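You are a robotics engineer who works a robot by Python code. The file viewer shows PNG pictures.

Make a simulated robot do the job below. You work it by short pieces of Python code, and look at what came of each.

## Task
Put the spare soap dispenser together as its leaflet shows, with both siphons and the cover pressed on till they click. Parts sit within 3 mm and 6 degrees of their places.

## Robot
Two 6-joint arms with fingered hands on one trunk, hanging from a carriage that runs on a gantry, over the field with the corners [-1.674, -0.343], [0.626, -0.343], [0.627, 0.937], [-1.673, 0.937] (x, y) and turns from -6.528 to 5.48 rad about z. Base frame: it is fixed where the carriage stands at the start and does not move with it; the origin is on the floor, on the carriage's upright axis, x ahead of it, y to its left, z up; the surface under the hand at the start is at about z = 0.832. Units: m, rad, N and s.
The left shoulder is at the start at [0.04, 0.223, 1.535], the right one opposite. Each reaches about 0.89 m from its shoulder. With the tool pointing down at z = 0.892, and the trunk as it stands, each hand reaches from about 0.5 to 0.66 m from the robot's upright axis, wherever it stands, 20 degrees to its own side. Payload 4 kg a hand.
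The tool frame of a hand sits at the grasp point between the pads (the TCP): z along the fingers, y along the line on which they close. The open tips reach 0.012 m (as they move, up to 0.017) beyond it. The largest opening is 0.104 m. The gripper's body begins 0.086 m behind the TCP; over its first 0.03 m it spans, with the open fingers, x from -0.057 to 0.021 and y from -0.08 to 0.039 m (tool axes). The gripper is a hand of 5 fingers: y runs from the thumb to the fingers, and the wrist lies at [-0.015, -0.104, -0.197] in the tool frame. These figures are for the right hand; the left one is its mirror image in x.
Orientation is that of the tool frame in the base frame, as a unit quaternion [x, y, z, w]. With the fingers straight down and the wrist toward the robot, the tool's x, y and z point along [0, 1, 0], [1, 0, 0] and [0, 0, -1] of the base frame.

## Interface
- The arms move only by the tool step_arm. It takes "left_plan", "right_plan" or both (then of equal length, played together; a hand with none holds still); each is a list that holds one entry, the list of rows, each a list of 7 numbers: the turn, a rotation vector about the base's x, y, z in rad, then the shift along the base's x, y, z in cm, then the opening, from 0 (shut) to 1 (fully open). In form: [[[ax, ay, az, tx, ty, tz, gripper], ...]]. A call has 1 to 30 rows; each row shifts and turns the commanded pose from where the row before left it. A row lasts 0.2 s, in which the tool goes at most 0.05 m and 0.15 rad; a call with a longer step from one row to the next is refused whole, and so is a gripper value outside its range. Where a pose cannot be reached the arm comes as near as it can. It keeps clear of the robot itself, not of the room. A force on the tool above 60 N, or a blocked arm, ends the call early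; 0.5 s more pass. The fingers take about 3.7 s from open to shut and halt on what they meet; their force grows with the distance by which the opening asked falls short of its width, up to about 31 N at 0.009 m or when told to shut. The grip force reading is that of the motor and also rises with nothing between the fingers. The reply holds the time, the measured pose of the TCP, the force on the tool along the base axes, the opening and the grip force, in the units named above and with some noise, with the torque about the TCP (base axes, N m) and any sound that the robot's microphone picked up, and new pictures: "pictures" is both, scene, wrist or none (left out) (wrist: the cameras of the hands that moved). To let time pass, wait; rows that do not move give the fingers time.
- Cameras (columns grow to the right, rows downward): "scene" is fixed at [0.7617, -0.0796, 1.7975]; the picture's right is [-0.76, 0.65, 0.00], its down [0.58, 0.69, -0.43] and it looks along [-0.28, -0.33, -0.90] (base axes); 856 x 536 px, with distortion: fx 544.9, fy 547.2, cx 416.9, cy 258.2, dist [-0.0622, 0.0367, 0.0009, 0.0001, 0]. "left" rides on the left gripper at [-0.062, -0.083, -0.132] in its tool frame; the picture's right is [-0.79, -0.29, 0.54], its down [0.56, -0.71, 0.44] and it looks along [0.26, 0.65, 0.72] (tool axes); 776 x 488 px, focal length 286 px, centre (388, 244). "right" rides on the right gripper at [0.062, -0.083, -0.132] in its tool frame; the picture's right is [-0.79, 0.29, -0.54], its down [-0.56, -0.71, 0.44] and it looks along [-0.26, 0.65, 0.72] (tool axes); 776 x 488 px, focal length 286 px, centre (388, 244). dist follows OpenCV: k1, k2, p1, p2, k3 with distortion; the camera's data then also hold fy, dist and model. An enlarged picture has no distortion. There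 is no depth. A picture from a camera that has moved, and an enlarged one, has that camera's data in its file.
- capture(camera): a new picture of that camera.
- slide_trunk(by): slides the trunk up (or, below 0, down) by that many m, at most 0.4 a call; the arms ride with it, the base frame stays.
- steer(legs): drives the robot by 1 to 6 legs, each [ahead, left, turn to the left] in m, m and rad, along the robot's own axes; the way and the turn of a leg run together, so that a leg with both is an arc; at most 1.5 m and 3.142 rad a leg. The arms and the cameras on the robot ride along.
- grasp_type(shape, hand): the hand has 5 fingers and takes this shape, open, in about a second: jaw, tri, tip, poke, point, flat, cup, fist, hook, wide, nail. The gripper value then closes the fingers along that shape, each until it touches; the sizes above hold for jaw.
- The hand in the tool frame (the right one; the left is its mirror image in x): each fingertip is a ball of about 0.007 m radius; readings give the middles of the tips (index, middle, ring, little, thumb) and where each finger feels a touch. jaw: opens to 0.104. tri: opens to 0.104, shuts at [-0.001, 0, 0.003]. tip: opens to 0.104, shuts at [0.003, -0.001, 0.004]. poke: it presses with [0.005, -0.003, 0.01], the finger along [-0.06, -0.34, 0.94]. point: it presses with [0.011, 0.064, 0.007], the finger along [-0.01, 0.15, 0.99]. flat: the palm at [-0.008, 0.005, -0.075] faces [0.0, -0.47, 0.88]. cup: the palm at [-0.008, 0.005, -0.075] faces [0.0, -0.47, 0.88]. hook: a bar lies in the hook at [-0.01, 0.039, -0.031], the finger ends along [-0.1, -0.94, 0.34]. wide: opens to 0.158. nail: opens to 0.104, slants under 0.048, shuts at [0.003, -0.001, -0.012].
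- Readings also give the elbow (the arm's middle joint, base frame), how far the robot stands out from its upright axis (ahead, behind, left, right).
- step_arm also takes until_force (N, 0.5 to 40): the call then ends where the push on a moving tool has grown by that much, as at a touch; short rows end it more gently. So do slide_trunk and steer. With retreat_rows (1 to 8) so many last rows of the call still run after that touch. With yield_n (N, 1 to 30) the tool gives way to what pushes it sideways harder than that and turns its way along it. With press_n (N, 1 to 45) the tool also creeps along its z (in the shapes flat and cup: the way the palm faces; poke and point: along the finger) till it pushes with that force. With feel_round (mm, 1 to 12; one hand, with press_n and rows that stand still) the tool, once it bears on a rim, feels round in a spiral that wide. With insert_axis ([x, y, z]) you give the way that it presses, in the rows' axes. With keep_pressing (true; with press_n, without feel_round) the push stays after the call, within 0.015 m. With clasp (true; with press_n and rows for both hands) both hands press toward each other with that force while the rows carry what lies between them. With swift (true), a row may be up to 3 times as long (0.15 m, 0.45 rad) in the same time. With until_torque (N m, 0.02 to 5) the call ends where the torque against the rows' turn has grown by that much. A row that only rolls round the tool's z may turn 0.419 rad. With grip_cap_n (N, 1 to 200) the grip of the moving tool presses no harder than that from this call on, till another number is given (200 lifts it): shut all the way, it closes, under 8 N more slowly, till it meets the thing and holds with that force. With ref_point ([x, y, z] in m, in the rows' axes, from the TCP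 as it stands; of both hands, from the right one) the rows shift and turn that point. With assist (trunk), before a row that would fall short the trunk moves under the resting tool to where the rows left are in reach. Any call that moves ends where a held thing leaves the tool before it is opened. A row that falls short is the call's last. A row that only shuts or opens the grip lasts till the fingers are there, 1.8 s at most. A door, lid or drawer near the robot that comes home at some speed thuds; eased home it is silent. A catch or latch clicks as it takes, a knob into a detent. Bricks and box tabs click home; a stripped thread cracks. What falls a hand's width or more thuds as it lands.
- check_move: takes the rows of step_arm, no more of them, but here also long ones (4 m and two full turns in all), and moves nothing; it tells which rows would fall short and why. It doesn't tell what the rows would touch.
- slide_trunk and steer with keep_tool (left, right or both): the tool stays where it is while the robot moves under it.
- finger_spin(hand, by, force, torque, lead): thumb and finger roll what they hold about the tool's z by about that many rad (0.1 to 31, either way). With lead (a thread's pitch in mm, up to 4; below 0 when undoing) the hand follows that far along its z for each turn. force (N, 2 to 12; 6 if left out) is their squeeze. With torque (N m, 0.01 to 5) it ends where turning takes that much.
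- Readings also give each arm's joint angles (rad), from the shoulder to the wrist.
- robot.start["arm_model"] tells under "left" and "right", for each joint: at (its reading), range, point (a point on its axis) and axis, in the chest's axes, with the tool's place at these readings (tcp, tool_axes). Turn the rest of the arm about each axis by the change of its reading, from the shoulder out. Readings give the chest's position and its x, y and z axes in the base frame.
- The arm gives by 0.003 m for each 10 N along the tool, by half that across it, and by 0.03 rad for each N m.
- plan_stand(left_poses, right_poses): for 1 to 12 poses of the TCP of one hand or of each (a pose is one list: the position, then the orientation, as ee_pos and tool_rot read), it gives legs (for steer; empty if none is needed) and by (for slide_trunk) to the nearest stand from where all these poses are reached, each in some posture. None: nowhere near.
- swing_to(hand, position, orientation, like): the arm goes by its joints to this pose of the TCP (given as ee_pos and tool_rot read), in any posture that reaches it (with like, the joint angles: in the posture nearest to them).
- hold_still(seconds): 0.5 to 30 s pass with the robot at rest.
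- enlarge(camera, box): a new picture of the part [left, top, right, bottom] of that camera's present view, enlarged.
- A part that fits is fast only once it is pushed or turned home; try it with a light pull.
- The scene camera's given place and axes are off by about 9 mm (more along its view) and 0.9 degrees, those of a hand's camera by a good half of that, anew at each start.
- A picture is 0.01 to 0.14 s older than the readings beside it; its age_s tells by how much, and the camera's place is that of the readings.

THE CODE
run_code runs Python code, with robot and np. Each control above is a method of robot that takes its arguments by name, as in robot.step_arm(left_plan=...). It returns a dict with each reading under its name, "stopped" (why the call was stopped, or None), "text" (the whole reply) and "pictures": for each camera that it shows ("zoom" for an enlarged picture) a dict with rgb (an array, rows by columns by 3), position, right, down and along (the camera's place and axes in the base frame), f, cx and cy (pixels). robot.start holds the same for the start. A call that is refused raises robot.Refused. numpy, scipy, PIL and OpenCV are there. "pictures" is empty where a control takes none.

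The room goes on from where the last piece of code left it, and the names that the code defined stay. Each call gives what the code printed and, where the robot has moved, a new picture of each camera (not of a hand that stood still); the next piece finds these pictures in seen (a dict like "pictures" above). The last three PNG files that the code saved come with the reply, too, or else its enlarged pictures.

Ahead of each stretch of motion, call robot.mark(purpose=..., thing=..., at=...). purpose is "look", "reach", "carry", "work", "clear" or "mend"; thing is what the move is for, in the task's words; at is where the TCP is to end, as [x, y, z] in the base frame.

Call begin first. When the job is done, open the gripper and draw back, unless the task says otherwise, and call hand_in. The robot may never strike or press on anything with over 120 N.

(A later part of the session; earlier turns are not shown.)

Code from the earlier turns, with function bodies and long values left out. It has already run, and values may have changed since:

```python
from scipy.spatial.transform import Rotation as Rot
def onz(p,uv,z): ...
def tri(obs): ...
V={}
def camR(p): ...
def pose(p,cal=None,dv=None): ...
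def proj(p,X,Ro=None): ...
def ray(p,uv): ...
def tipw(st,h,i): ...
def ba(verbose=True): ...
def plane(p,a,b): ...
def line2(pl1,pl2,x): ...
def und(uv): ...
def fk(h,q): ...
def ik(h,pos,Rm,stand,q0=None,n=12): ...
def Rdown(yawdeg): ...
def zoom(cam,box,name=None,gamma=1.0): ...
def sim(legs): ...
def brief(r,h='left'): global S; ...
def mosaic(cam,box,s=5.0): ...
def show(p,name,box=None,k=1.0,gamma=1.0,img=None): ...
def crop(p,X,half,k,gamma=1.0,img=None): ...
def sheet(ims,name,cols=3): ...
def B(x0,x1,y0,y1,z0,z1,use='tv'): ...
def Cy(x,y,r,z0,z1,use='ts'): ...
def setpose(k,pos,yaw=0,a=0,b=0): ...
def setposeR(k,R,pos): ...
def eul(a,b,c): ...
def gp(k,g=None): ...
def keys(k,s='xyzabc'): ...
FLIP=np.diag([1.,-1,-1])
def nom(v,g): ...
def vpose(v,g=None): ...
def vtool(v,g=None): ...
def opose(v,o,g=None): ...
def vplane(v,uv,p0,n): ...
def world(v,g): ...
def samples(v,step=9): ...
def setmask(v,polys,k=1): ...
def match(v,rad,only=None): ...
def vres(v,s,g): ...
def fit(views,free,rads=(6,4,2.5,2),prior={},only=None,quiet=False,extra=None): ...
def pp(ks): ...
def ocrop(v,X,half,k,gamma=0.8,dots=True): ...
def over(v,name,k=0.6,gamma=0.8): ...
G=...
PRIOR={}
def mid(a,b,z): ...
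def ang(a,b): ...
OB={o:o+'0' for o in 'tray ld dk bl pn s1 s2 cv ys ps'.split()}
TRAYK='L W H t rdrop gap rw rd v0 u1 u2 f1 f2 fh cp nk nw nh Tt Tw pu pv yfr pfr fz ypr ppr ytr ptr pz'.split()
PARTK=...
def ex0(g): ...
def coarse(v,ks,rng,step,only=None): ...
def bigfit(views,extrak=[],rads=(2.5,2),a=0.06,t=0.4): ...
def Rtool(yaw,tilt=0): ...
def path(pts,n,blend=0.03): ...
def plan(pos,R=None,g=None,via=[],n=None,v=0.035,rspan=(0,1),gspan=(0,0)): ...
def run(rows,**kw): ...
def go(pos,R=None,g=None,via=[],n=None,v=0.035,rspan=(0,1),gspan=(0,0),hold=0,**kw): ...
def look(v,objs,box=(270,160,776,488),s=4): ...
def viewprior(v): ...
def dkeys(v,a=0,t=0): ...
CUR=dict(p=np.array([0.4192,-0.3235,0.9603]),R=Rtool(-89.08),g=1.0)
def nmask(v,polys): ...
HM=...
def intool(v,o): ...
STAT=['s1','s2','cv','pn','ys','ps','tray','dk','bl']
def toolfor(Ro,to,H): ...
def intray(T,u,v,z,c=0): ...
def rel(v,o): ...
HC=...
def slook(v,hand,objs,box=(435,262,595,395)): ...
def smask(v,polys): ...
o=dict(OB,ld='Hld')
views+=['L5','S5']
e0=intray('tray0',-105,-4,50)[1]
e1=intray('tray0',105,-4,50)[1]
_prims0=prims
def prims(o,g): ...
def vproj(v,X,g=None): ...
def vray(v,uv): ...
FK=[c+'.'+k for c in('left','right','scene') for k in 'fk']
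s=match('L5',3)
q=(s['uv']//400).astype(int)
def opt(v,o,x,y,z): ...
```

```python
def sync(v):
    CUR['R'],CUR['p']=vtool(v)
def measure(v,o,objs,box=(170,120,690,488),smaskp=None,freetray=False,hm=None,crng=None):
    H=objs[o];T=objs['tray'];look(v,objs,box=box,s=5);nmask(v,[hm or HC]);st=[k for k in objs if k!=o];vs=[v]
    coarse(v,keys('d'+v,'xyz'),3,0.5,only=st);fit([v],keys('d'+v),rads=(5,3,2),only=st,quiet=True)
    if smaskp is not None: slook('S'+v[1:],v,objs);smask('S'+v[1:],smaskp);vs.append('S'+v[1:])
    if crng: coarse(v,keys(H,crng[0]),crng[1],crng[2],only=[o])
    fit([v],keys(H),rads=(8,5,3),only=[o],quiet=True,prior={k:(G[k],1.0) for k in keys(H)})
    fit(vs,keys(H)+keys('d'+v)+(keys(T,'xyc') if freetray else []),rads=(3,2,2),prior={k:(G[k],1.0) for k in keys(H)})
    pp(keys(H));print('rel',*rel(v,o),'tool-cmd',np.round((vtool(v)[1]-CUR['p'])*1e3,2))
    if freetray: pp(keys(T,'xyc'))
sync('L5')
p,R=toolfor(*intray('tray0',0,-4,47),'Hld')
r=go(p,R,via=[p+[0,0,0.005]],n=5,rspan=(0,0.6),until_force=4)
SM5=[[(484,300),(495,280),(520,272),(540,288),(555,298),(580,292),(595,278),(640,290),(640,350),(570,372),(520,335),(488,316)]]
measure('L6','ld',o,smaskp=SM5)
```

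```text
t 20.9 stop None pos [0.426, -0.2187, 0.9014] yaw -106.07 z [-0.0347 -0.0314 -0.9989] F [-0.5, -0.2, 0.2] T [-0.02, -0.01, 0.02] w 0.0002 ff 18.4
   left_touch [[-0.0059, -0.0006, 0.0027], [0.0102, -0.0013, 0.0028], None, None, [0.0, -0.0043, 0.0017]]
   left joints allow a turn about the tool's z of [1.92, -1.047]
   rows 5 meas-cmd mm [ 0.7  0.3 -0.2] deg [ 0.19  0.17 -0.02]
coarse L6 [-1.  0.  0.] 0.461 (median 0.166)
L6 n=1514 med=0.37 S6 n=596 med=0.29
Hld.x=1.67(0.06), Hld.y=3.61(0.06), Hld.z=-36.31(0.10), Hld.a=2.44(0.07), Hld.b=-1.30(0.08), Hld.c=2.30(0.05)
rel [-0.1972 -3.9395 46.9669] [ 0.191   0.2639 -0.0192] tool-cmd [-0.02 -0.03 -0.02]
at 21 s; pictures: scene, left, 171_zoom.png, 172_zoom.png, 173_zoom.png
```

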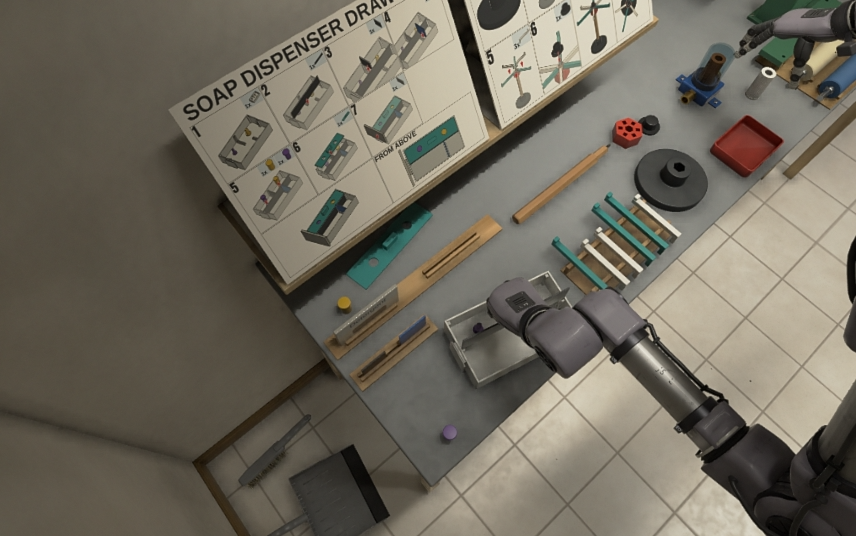

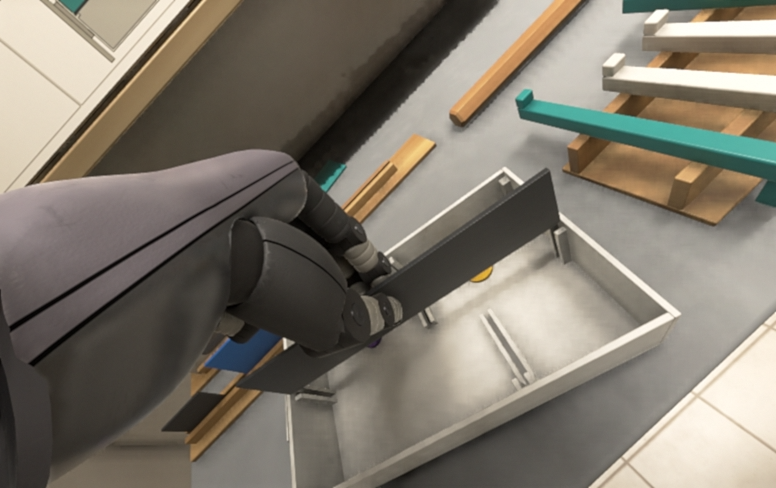

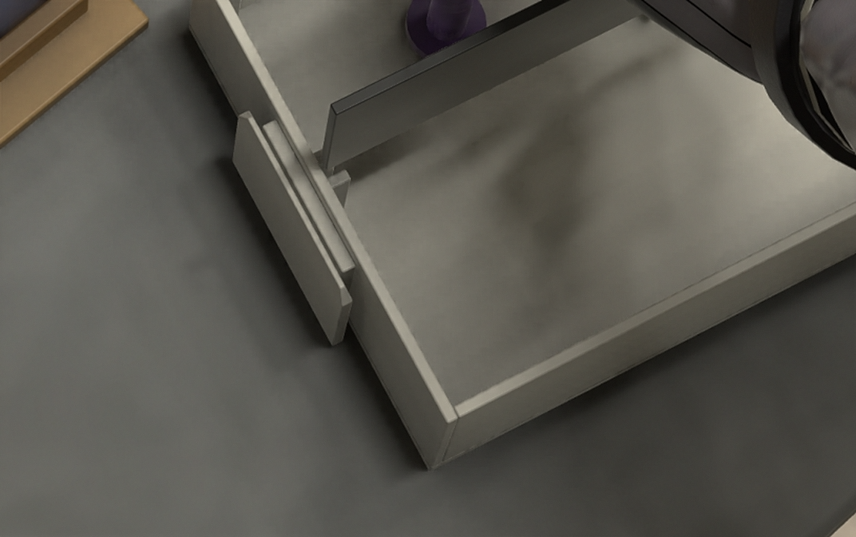

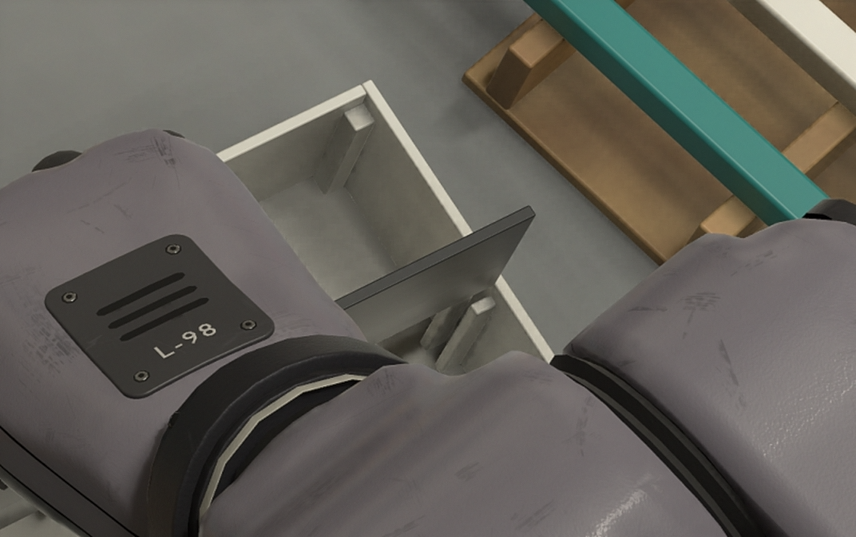

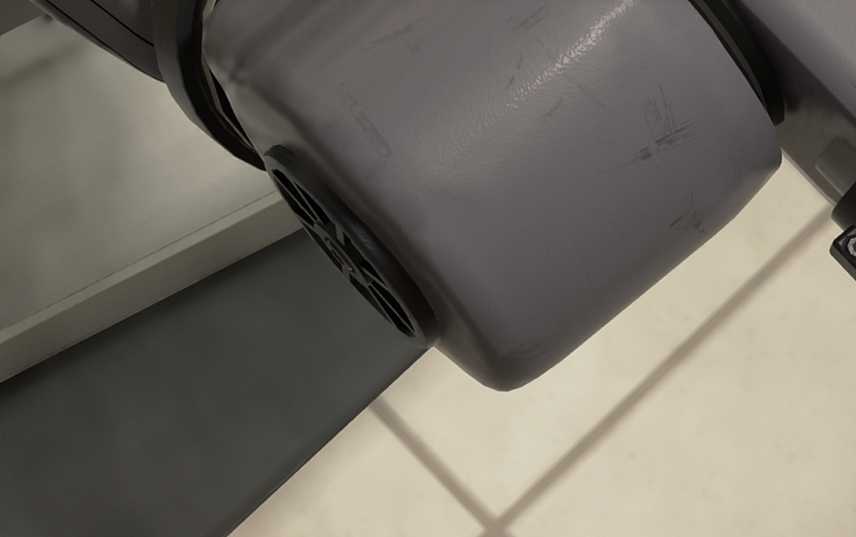

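```python
sync('L6')
p,R=toolfor(*intray('tray0',0,-4,1.5),'Hld')
r=go(p,R,n=12,v=0.006,rspan=(0,0.4),until_force=5)
CUR['p']=np.array(r['left_ee_pos'])
measure('L7','ld',o,box=(170,100,776,488))
over('L7','o1',0.3)
```

```text
t 23.6 stop None pos [0.4247, -0.2194, 0.8578] yaw -106.19 z [-0.0297 -0.0382 -0.9988] F [0.3, 0.6, 2.3] T [0.02, 0.02, 0.01] w 0.0002 ff 17.9
   left_touch [[-0.0061, -0.0015, 0.0031], [0.0098, -0.0009, 0.0025], None, None, [-0.0001, -0.0044, 0.0025]]
   left joints allow a turn about the tool's z of [2.094, -1.222]
   rows 12 meas-cmd mm [-0.6 -0.4  1.7] deg [-0.14 -0.15 -0.08]
coarse L7 [ 0.   0.  -0.5] 0.428 (median 0.137)
L7 n=1215 med=0.54
Hld.x=1.46(0.24), Hld.y=3.70(0.63), Hld.z=-36.64(0.52), Hld.a=3.22(0.71), Hld.b=-1.50(0.53), Hld.c=2.63(0.38)
rel [-0.5042 -4.2641  2.649 ] [ 0.7622 -0.4268  0.2828] tool-cmd [ 0.05  0.19 -0.19]
at 24 s; pictures: scene, left, o1.png
```

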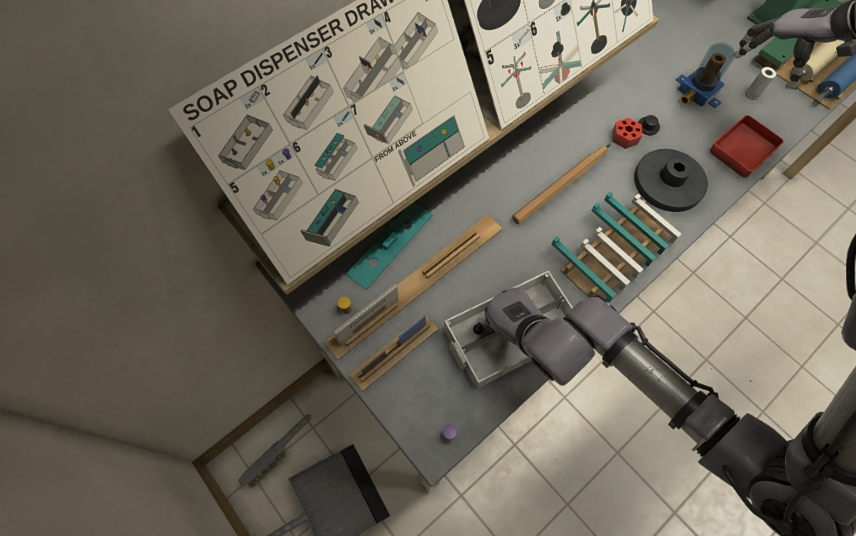

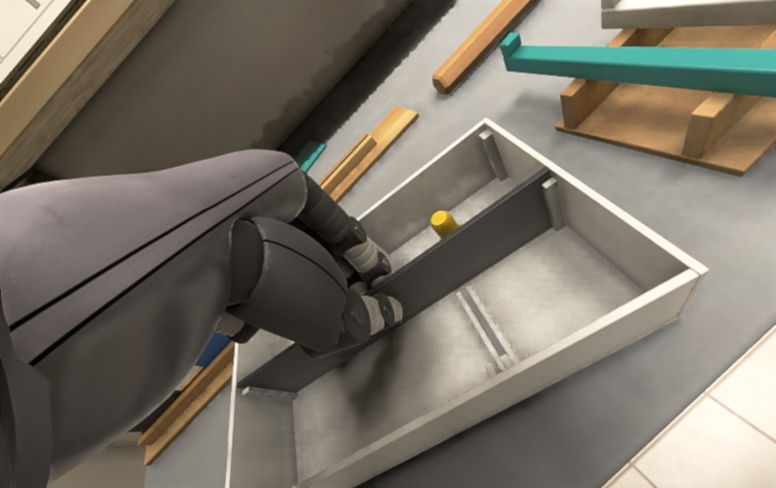

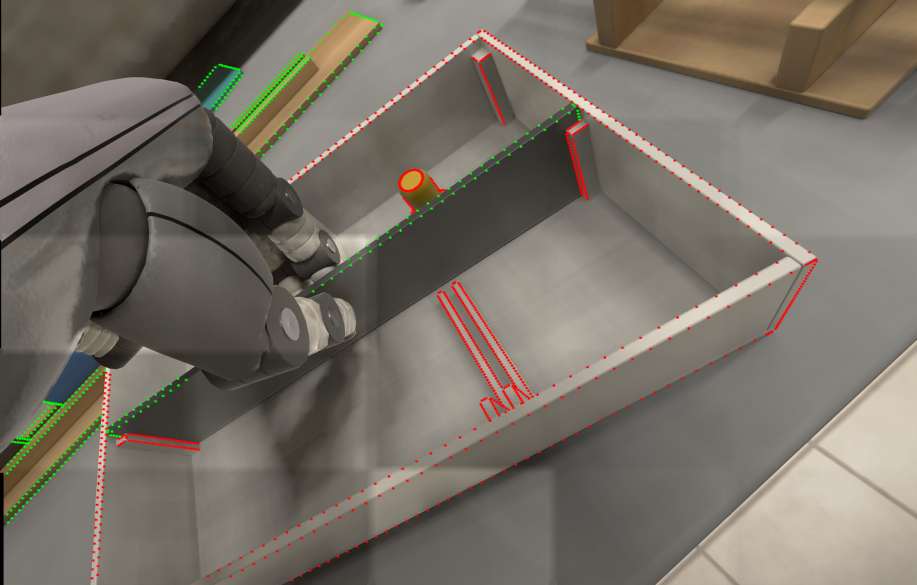

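```python
G['fl']=3.
Rt,pt=vtool('L7')
def nat(v,uv): p=V[v];return (np.array(uv,float)-[388,244])/286*p['f']+[p['cx'],p['cy']]
for uv,x in (((232,338),0.045),((250,335),0.045),((315,357),0.012),((350,345),0.0)): print(np.round((vplane('L7',nat('L7',uv),pt+Rt[:,0]*x,Rt[:,0])-pt)@Rt*1e3,1))
pp(keys('dk0')+['dkL','dkH'])
CUR['p']=p.copy()
setpose('Hdk',[0.002,0.0022,-0.0345],yaw=2.0)
pg,Rg=toolfor(eul(0,0,G['dk0.c']),gp('dk0')[1],'Hdk');print(pg)
robot.mark(purpose='clear',thing='long divider',at=[float(a) for a in CUR['p']+[0,0,0.05]])
r=run([[0]*6+[0.17]])
robot.mark(purpose='reach',thing='short dark divider',at=[float(a) for a in pg])
r=go(pg,Rg,via=[CUR['p']+[0,0,0.065],pg+[0,0,0.065]],n=15,rspan=(0.2,0.8))
setposeR('ld1',*intray('tray0',0,-4,3));OB['ld']='ld1'
look('L8',OB,box=(240,160,776,488));nmask('L8',[HM])
coarse('L8',keys('dL8','xyz'),3,0.5);fit(['L8'],keys('dL8'),rads=(5,3,2))
def ph(v,o):
    R_,t_=intool(v,o);print('in tool',np.round(t_*1e3,2),np.round(Rot.from_matrix(R_).as_euler('xyz',degrees=True),2),'tool-cmd',np.round((vtool(v)[1]-CUR['p'])*1e3,2))
ph('L8','dk');over('L8','o1',0.35)
```

```text
[ 45.  -15.4 -57.9]
[ 45.  -12.1 -49.3]
[ 12.  -37.6 -45.7]
[ -0.  -37.4 -38.9]
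dk0.x=662.04(0.71), dk0.y=-326.71(0.68), dk0.z=823.07(1.00), dk0.a=-0.04(0.28), dk0.b=0.00(0.00), dk0.c=-0.00(0.16), dkL=52.47(0.19), dkH=40.69(0.15)
[ 0.66   -0.3288  0.8576]
t 25.1 stop None pos [0.4249, -0.2189, 0.8564] yaw -106.19 z [-0.0294 -0.0362 -0.9989] F [0.2, -0.5, -0.5] T [0.01, 0.0, -0.07] w 0.0174 ff 0.0
   left_mean force [0.08, 0.36, 0.72]
   right_mean force [0.22, -0.03, 0.14]
   left joints allow a turn about the tool's z of [2.094, -1.222]
   rows 1 meas-cmd mm [-0.4  0.1  0.3] deg [-0.02 -0.17 -0.08]
t 28.5 stop None pos [0.6601, -0.3298, 0.8587] yaw -92.18 z [ 0.0019 -0.006  -1.    ] F [0.3, 0.3, 0.8] T [-0.03, 0.01, -0.01] w 0.0174 ff 0.0
   left joints allow a turn about the tool's z of [1.047, -2.618]
   rows 15 meas-cmd mm [ 0.1 -1.   1.1] deg [-0.35 -0.11 -0.17]
coarse L8 [-0.5  0.  -1. ] 0.424 (median 0.128)
L8 n=537 med=0.48
in tool [  1.66   2.61 -34.63] [0.21 0.1  2.07] tool-cmd [ 0.26 -0.27  0.14]
at 29 s; pictures: scene, left, o1.png
```

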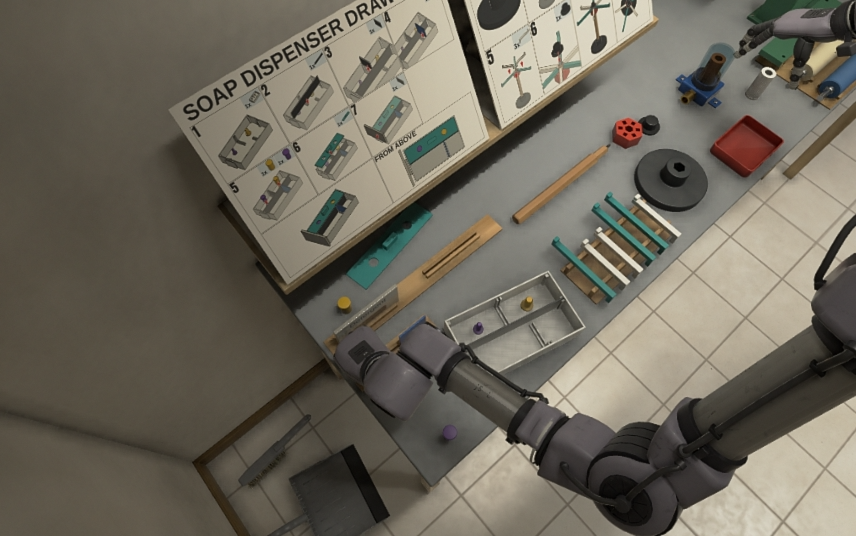

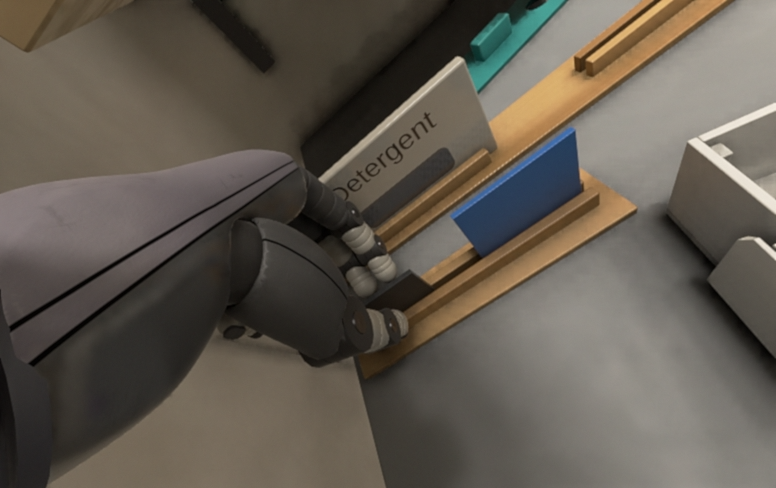

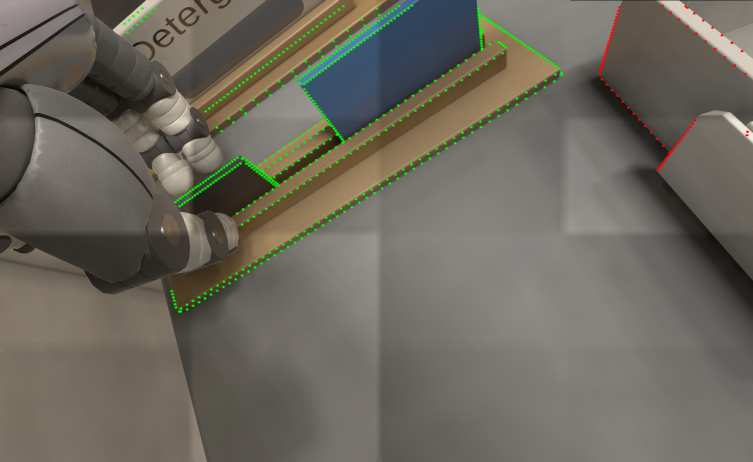

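```python
sync('L8');views+=['L8']
r=run([[0]*6+[0.0]],grip_cap_n=18);print(r['left_fingertips'])
setposeR('Hdk',*intool('L8','dk'));o=dict(OB,dk='Hdk')
look('L9',o,box=(330,200,640,400),s=5);nmask('L9',[HC]);st=[k for k in o if k!='dk']
coarse('L9',keys('dL9','xyz'),3,0.5,only=st);fit(['L9'],keys('dL9'),rads=(5,3,2),only=st)
fit(['L9'],keys('Hdk'),rads=(10,6,3,2),only=['dk'],prior={k:(G[k],1.0) for k in keys('Hdk')});pp(keys('Hdk'))
sheet([ocrop('L9',opt('L9','dk',-5,0,30),200,1.5)],'c',1)
```

```text
t 30.2 stop None pos [0.6592, -0.3281, 0.8581] yaw -92.18 z [ 0.004  -0.0001 -1.    ] F [0.1, 0.9, 0.7] T [0.03, -0.03, -0.01] w 0.0001 ff 18.3
   left_mean force [0.06, 0.38, 0.31]
   left_touch [[-0.0059, 0.0032, 0.0031], [0.0097, 0.0015, 0.0044], None, None, [0.0012, -0.0017, 0.0045]]
   right_mean force [-0.06, 0.03, -0.08]
   left joints allow a turn about the tool's z of [1.047, -2.618]
   rows 1 meas-cmd mm [-1.   1.   0.4] deg [ 0.25 -0.13 -0.1 ]
[[-0.0061, 0.0065, 0.0026], [0.0106, 0.0056, 0.005], [0.0256, -0.0067, -0.0613], [0.0423, -0.0095, -0.0652], [-0.0004, -0.0058, 0.0031]]
coarse L9 [0.  0.  0.5] 0.438 (median 0.118)
L9 n=284 med=0.72
L9 n=38 med=0.68
Hdk.x=1.55(0.35), Hdk.y=2.31(0.72), Hdk.z=-34.54(0.87), Hdk.a=0.66(0.84), Hdk.b=-0.67(0.41), Hdk.c=2.76(0.88)
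at 30 s; pictures: scene, left, c.png
```

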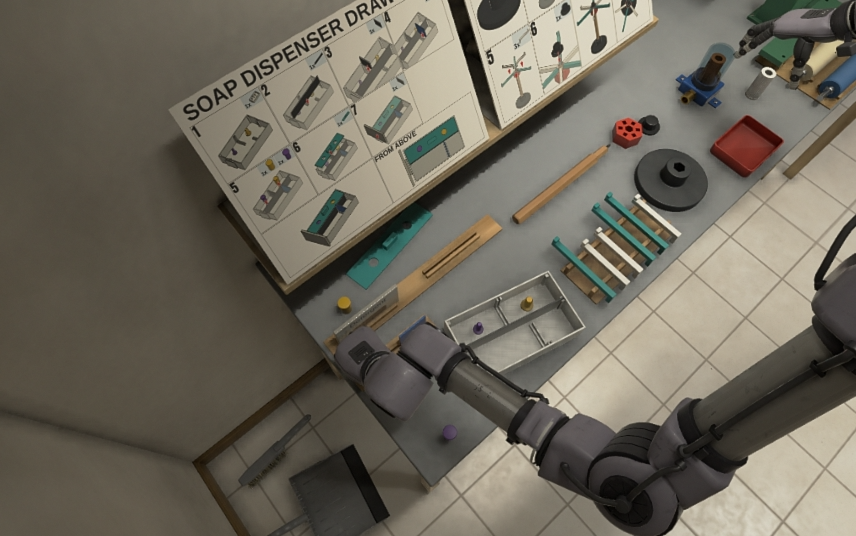

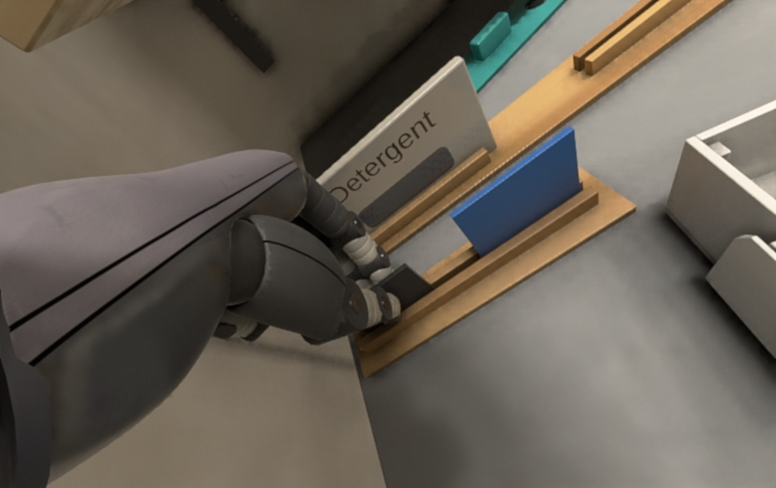

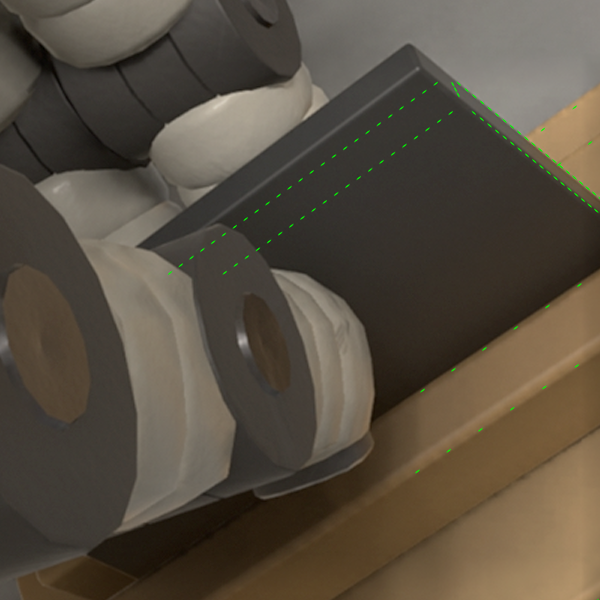

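```python
def pinch(st=None):
    f=np.array((st or S)['left_fingertips'])
    a=(f[0]*0.62+f[1]*0.38) if (st or S)['left_shape']=='tri' else f[0]
    return FLIP@((a+f[4])/2)
def pinchex(H,sig=0.5):
    c=pinch()
    def ex(g):
        R,t=gp(H,g);return np.array([(c-t)@R[:,1]*1e3/sig])
    return ex
HD=[(0,185),(260,143),(300,158),(310,175),(364,220),(390,255),(394,268),(368,284),(398,292),(404,310),(400,320),(383,323),(360,333),(315,350),(250,330),(240,345),(212,338),(160,410),(55,480),(0,488)]
nmask('L9',[HD]);setposeR('Hdk',*intool('L8','dk'));G['Hdk.a']=3
coarse('L9',keys('Hdk','xzab'),[2,4,4,3],[0.4,0.4,1,1],only=['dk'])
fit(['L9'],keys('Hdk'),rads=(8,5,3,2),only=['dk'],prior={k:(G[k],3.0) for k in keys('Hdk')},extra=pinchex('Hdk'));pp(keys('Hdk'));print(pinch())
sheet([ocrop('L9',opt('L9','dk',-5,0,30),200,1.2)],'c',1)
p,R=toolfor(*intray('tray0',0,-32.5,57,-90),'Hdk');print(p,R)
rows=plan(p,R,via=[CUR['p']+[0,0,0.075],[p[0],p[1],0.933]],n=20,rspan=(0.15,0.95));print(len(rows),robot.check_move(left_plan=[rows])['text'])
```

```text
coarse L9 [-0.4  2.   2.   1. ] 0.530 (median 0.126)
L9 n=87 med=0.36
Hdk.x=1.52(0.46), Hdk.y=2.49(0.87), Hdk.z=-33.46(0.57), Hdk.a=5.58(1.49), Hdk.b=0.79(0.61), Hdk.c=2.82(0.54)
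[-0.0001 -0.0002 -0.0033]
[ 0.4212 -0.2431  0.9087] [[-0.2844 -0.9537 -0.0978]
 [-0.9585  0.2849  0.0098]
 [ 0.0185  0.0965 -0.9952]]
22 every row is in reach
left fingertips at the last pose, as now bent (base frame): [[0.416, -0.235, 0.906], [0.412, -0.25, 0.904], [0.426, -0.27, 0.969], [0.424, -0.286, 0.974], [0.427, -0.244, 0.905]]
at 30 s; pictures: scene, c.png
```

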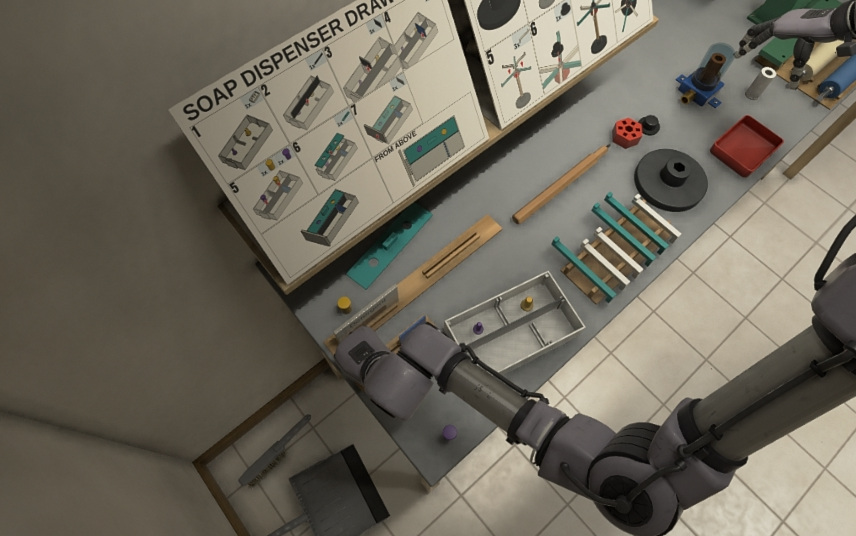

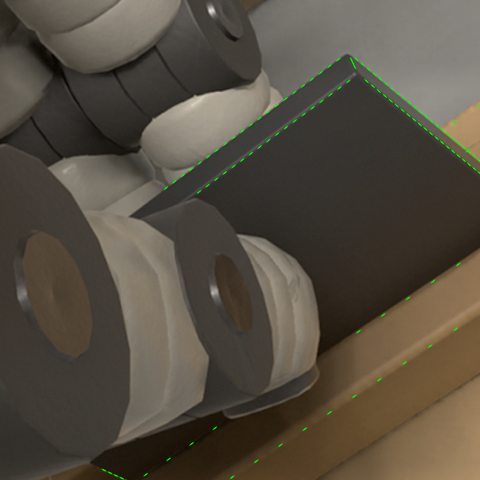

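```python
robot.mark(purpose='carry',thing='short dark divider',at=[float(p[0]),float(p[1]),0.855])
r=run(rows);print(r['left_fingertips'],r['left_joint angles'])
look('L10',o,box=(230,130,700,488),s=5);nmask('L10',[HD]);slook('S10','L10',o)
coarse('L10',keys('dL10','xyz'),3,0.5,only=st);fit(['L10'],keys('dL10'),rads=(5,3,2),only=st)
coarse('L10',keys('Hdk','yzac'),[4,2,6,3],[0.4,0.5,1,1],only=['dk'])
fit(['L10'],keys('Hdk'),rads=(8,5,3,2),only=['dk'],prior={k:(G[k],3.0) for k in keys('Hdk')},extra=pinchex('Hdk'));pp(keys('Hdk'));print(pinch(),rel('L10','dk'))
sheet([ocrop('L10',opt('L10','dk',0,0,10),250,1.2),ocrop('S10',opt('L10','dk',0,0,10),150,2)],'c',2)
```

```text
t 35.1 stop None pos [0.4208, -0.2415, 0.9085] yaw 163.33 z [-0.0955  0.0011 -0.9954] F [1.2, -0.1, -0.2] T [0.0, 0.0, -0.01] w 0.0001 ff 18.5
   left_touch [[-0.0072, 0.0033, 0.0032], [0.009, 0.0019, 0.0036], None, None, [0.0008, -0.0001, 0.0047]]
   left joints allow a turn about the tool's z of [0.349, -2.618]
   rows 22 meas-cmd mm [-0.4  1.6 -0.2] deg [-0.5  -0.13 -0.  ]
[[-0.0068, 0.0075, 0.0043], [0.0101, 0.0048, 0.0033], [0.0262, -0.0055, -0.0658], [0.0427, -0.0075, -0.0692], [-0.0004, -0.0058, 0.0031]] [-0.031, 0.368, 0.0, 1.681, 1.103, -1.784, -1.733]
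coarse L10 [ 0.5 -0.5 -0.5] 0.460 (median 0.167)
L10 n=1021 med=0.36
coarse L10 [-0.8 -2.   1.   3. ] 0.417 (median 0.159)
L10 n=140 med=0.18
Hdk.x=1.24(0.16), Hdk.y=2.33(0.18), Hdk.z=-33.99(0.35), Hdk.a=5.10(0.15), Hdk.b=0.50(0.18), Hdk.c=8.20(0.19)
[-0.0004 -0.0003 -0.0035] (array([  0.1447, -31.3693,  56.5636]), array([ -0.3369,  -0.1216, -84.5016]))
at 35 s; pictures: scene, left, c.png
```

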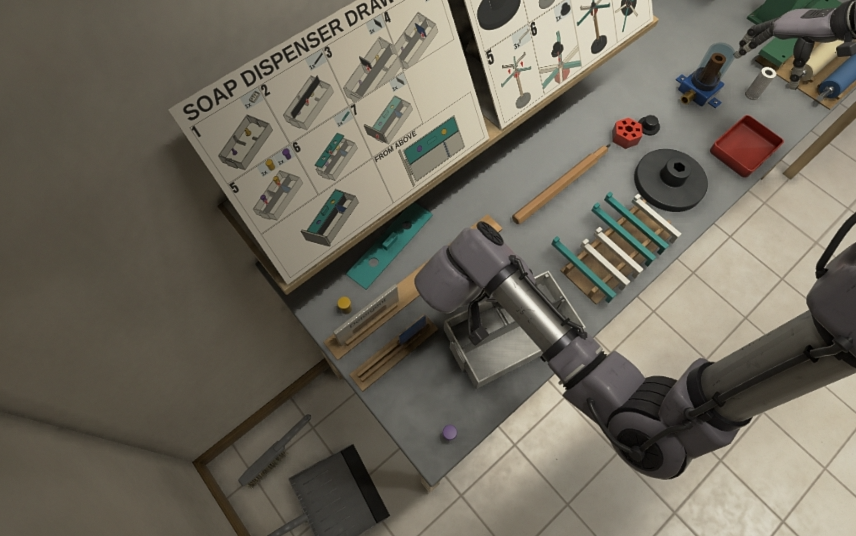

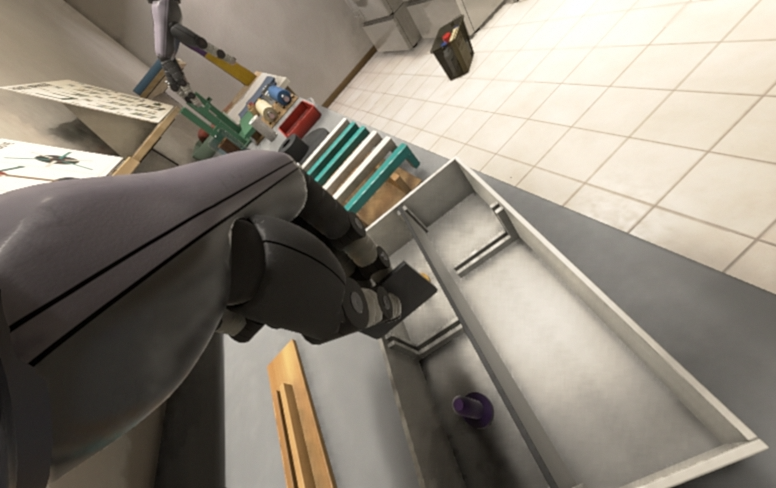

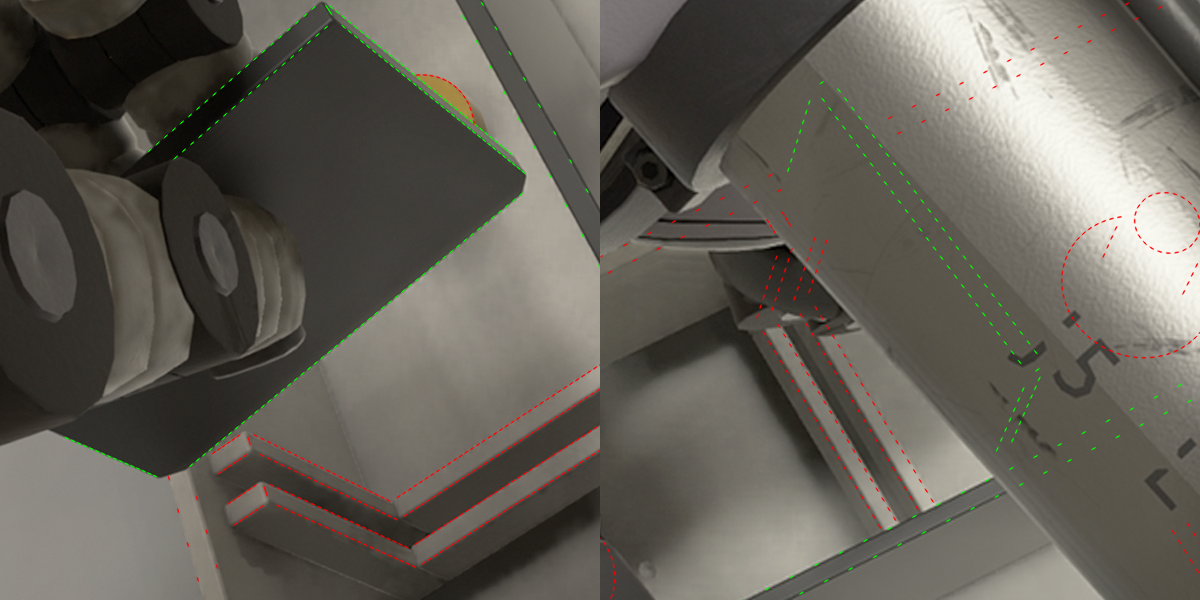

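```python
def measure(v,o,objs,box=(230,130,700,488),hm=None,crng=None,freetray=False,sig=1.0):
    H=objs[o];T=objs['tray'];look(v,objs,box=box,s=5);nmask(v,[hm or HD]);st=[k for k in objs if k!=o]
    coarse(v,keys('d'+v,'xyz'),3,0.5,only=st);fit([v],keys('d'+v),rads=(5,3,2),only=st,quiet=True)
    if crng: coarse(v,keys(H,crng[0]),crng[1],crng[2],only=[o])
    pr={k:(G[k],sig) for k in keys(H)}
    fit([v],keys(H),rads=(8,5,3),only=[o],quiet=True,prior=pr)
    fit([v],keys(H)+keys('d'+v),rads=(3,2,2),prior=pr)
    pp(keys(H));print('rel',*rel(v,o),'tool-cmd',np.round((vtool(v)[1]-CUR['p'])*1e3,2))
    sheet([ocrop(v,opt(v,o,0,0,15),260,0.9)],'c',1)
sync('L10')
p,R=toolfor(*intray('tray0',0,-32.5,47.5,-90),'Hdk')
r=go(p,R,via=[p+[0,0,0.005]],n=5,rspan=(0,0.7),until_force=4)
measure('L11','dk',o)
```

```text
t 36.5 stop None pos [0.4215, -0.2433, 0.899] yaw 158.52 z [-0.091   0.0201 -0.9956] F [-0.6, 0.2, -0.8] T [-0.05, 0.01, 0.01] w 0.0001 ff 17.9
   left_touch [[-0.0074, 0.0032, 0.0034], [0.0093, 0.0005, 0.0036], None, None, [0.0013, -0.001, 0.0037]]
   left joints allow a turn about the tool's z of [0.175, -2.793]
   rows 5 meas-cmd mm [ 0.3  0.1 -0.7] deg [0.47 0.15 0.5 ]
coarse L11 [ 1.  -1.  -0.5] 0.453 (median 0.164)
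L11 n=1189 med=0.36
Hdk.x=1.33(0.17), Hdk.y=2.22(0.19), Hdk.z=-34.18(0.37), Hdk.a=5.15(0.16), Hdk.b=0.42(0.18), Hdk.c=8.29(0.19)
rel [  0.2173 -32.8205  46.9294] [ -0.1193   0.3109 -89.4894] tool-cmd [ 0.32 -0.55 -0.38]
at 36 s; pictures: scene, left, c.png
```

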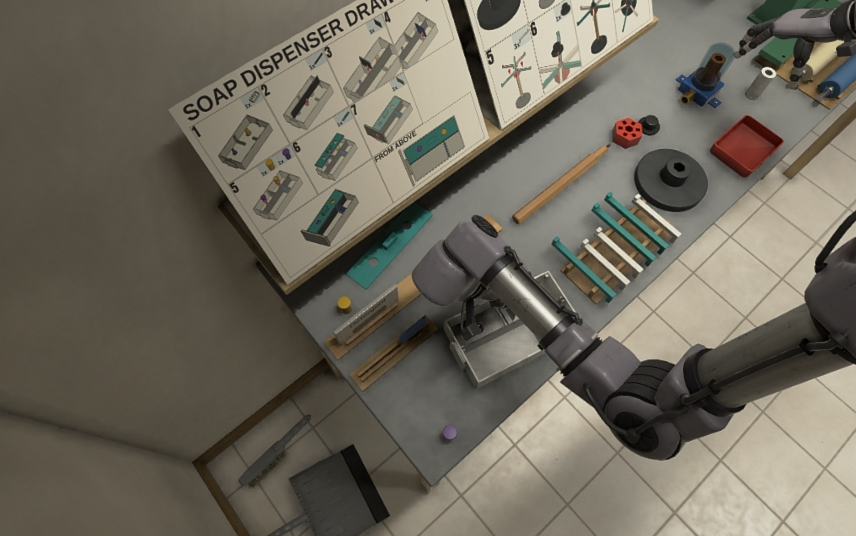

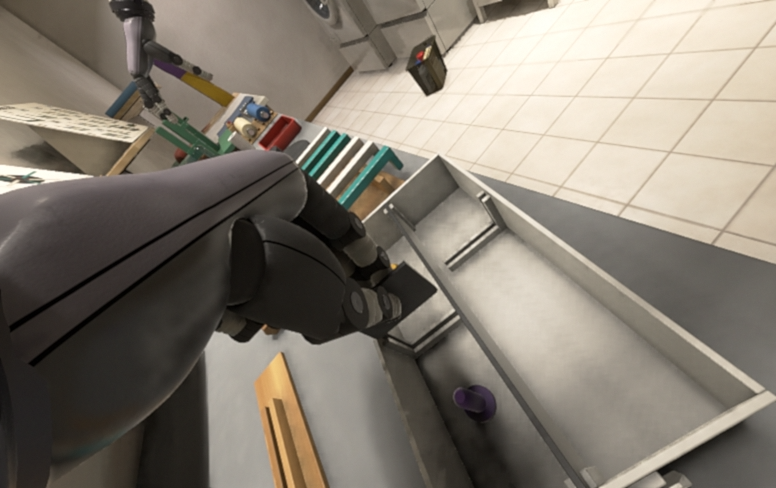

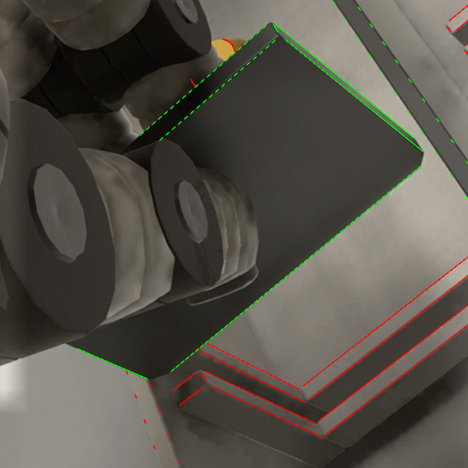

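```python
def sync(v,k=1.0):
    R,p=vtool(v);CUR['p']=CUR['p']+k*(p-CUR['p']);CUR['R']=Rot.from_rotvec(k*Rot.from_matrix(R@CUR['R'].T).as_rotvec()).as_matrix()@CUR['R']
sync('L11',0.5)
p,R=toolfor(*intray('tray0',0,-32.5,1.5,-90),'Hdk')
r=go(p,R,n=12,v=0.006,rspan=(0,0.4),until_force=5)
measure('L12','dk',o,sig=0.3)
```

```text
t 39.7 stop stopped in row 12 (left hand): the force on the tool changed by as much as was asked; the commanded pose now lies on the row's line, as far along as the tool got pos [0.4209, -0.2441, 0.8542] yaw 157.85 z [-0.0821  0.0146 -0.9965] F [-0.8, 0.1, 1.6] T [-0.06, 0.01, 0.01] w 0.0001 ff 17.9
   left_touch [[-0.007, 0.0032, 0.0029], [0.0093, 0.0014, 0.0041], None, None, [0.001, -0.0012, 0.0023]]
   left joints allow a turn about the tool's z of [0.524, -3.142]
   stopped in row 12 (left hand) the force on the tool changed by as much as was asked; the commanded pose now lies on the row's line, as far along as the tool got
   rows 12 meas-cmd mm [-0.5 -0.7  0.3] deg [ 0.01 -0.4  -0.06]
coarse L12 [1. 0. 0.] 0.439 (median 0.148)
L12 n=889 med=0.46
Hdk.x=1.31(0.30), Hdk.y=2.35(0.22), Hdk.z=-34.29(0.25), Hdk.a=5.09(0.27), Hdk.b=0.40(0.28), Hdk.c=8.26(0.26)
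rel [  0.5206 -32.865    2.8423] [  0.3286   0.0991 -90.0417] tool-cmd [ 0.06 -0.47  1.48]
at 40 s; pictures: scene, left, c.png
```

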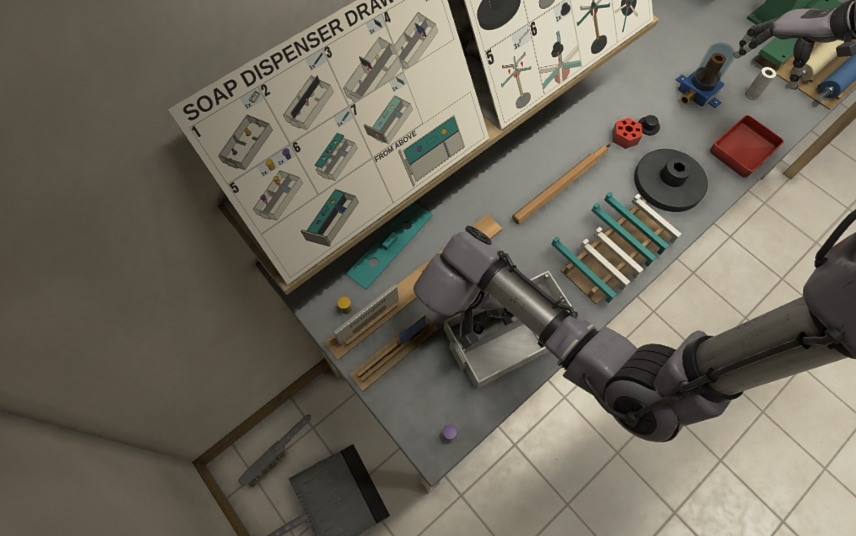

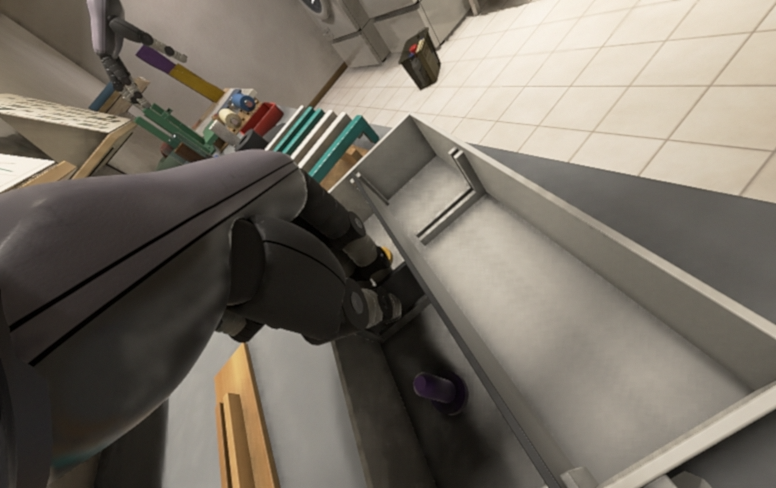

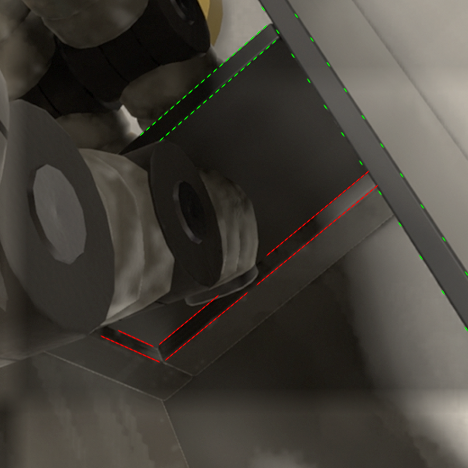

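```python
stand=(0.137,0.0825,-1.5553,1.465)
for yw,sd_ in ((-202,[0,0.3,0,1.7,1.1,-1.7,-1.7]),(-16,[0,0,0,1.7,-0.8,-1.3,1.3])):
    for z in (0.87,0.925,0.945): print(yw,z,ik('left',(0.396,-0.176,z),Rtool(yw,5),stand,q0=sd_))
CUR['p'][2]=vtool('L12')[1][2]-0.0004
setposeR('dk1',*intray('tray0',0,-32.7,3,-90));OB['dk']='dk1'
pp(keys('bl0')+['blL','blH'])
setpose('Hbl',[0.002,0.0012,-0.048],yaw=3.0)
pg,Rg=toolfor(eul(0,0,G['bl0.c']),gp('bl0')[1],'Hbl');print(pg)
robot.mark(purpose='clear',thing='short dark divider',at=[float(a) for a in CUR['p']+[0,0,0.05]])
r=run([[0]*6+[0.17]])
robot.mark(purpose='reach',thing='blue divider',at=[float(a) for a in pg])
r=go(pg,Rg,via=[CUR['p']+[0,0,0.065],pg+[0,0,0.05]],n=20,rspan=(0.22,0.85))
look('L13',OB,box=(240,160,776,488));nmask('L13',[HM])
coarse('L13',keys('dL13','xyz'),3,0.5);fit(['L13'],keys('dL13'),rads=(5,3,2))
ph('L13','bl');sheet([ocrop('L13',opt('L13','bl',0,0,35),230,1)],'c',1)
```

```text
-202 0.87 [array([-0.1696,  0.2782,  0.    ,  1.7231,  0.9715, -1.7898, -1.8571])]
-202 0.925 [array([-0.2068,  0.3558,  0.    ,  1.9257,  1.0844, -1.85  , -1.6931])]
-202 0.945 [array([-0.2149,  0.3914,  0.    ,  1.992 ,  1.1338, -1.8616, -1.6308])]
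-16 0.87 [array([-0.4636, -0.3551,  0.    ,  1.6356, -1.1577, -1.065 ,  1.6254])]
-16 0.925 []
-16 0.945 []
bl0.x=571.97(0.62), bl0.y=-326.90(0.57), bl0.z=823.07(1.00), bl0.a=-0.09(0.20), bl0.b=0.00(0.00), bl0.c=0.02(0.16), blL=60.39(0.27), blH=56.69(0.18)
[ 0.5699 -0.328   0.8711]
t 41.2 stop None pos [0.4209, -0.2441, 0.8538] yaw 157.85 z [-0.0821  0.0146 -0.9965] F [0.3, 0.5, -0.9] T [0.04, 0.0, 0.01] w 0.0179 ff 0.0
   left_mean force [-0.05, 0.1, 0.83]
   right_mean force [-0.17, 0.04, 0.22]
   left joints allow a turn about the tool's z of [0.524, -3.142]
   rows 1 meas-cmd mm [-0.5 -0.7 -1.2] deg [ 0.01 -0.4  -0.06]
t 47.4 stop None pos [0.569, -0.3278, 0.8717] yaw -93.09 z [-0.0059  0.0022 -1.    ] F [0.0, 1.2, 0.4] T [0.01, 0.03, 0.01] w 0.0181 ff 0.1
   left joints allow a turn about the tool's z of [2.094, -3.142]
   rows 30 meas-cmd mm [-0.9  0.2  0.6] deg [ 0.12  0.34 -0.11]
coarse L13 [ 0.  -0.5  0. ] 0.397 (median 0.143)
L13 n=900 med=0.58
in tool [  2.85   2.04 -48.78] [-0.21 -0.31  3.03] tool-cmd [-0.63 -0.89  0.79]
at 47 s; pictures: scene, left, c.png
```

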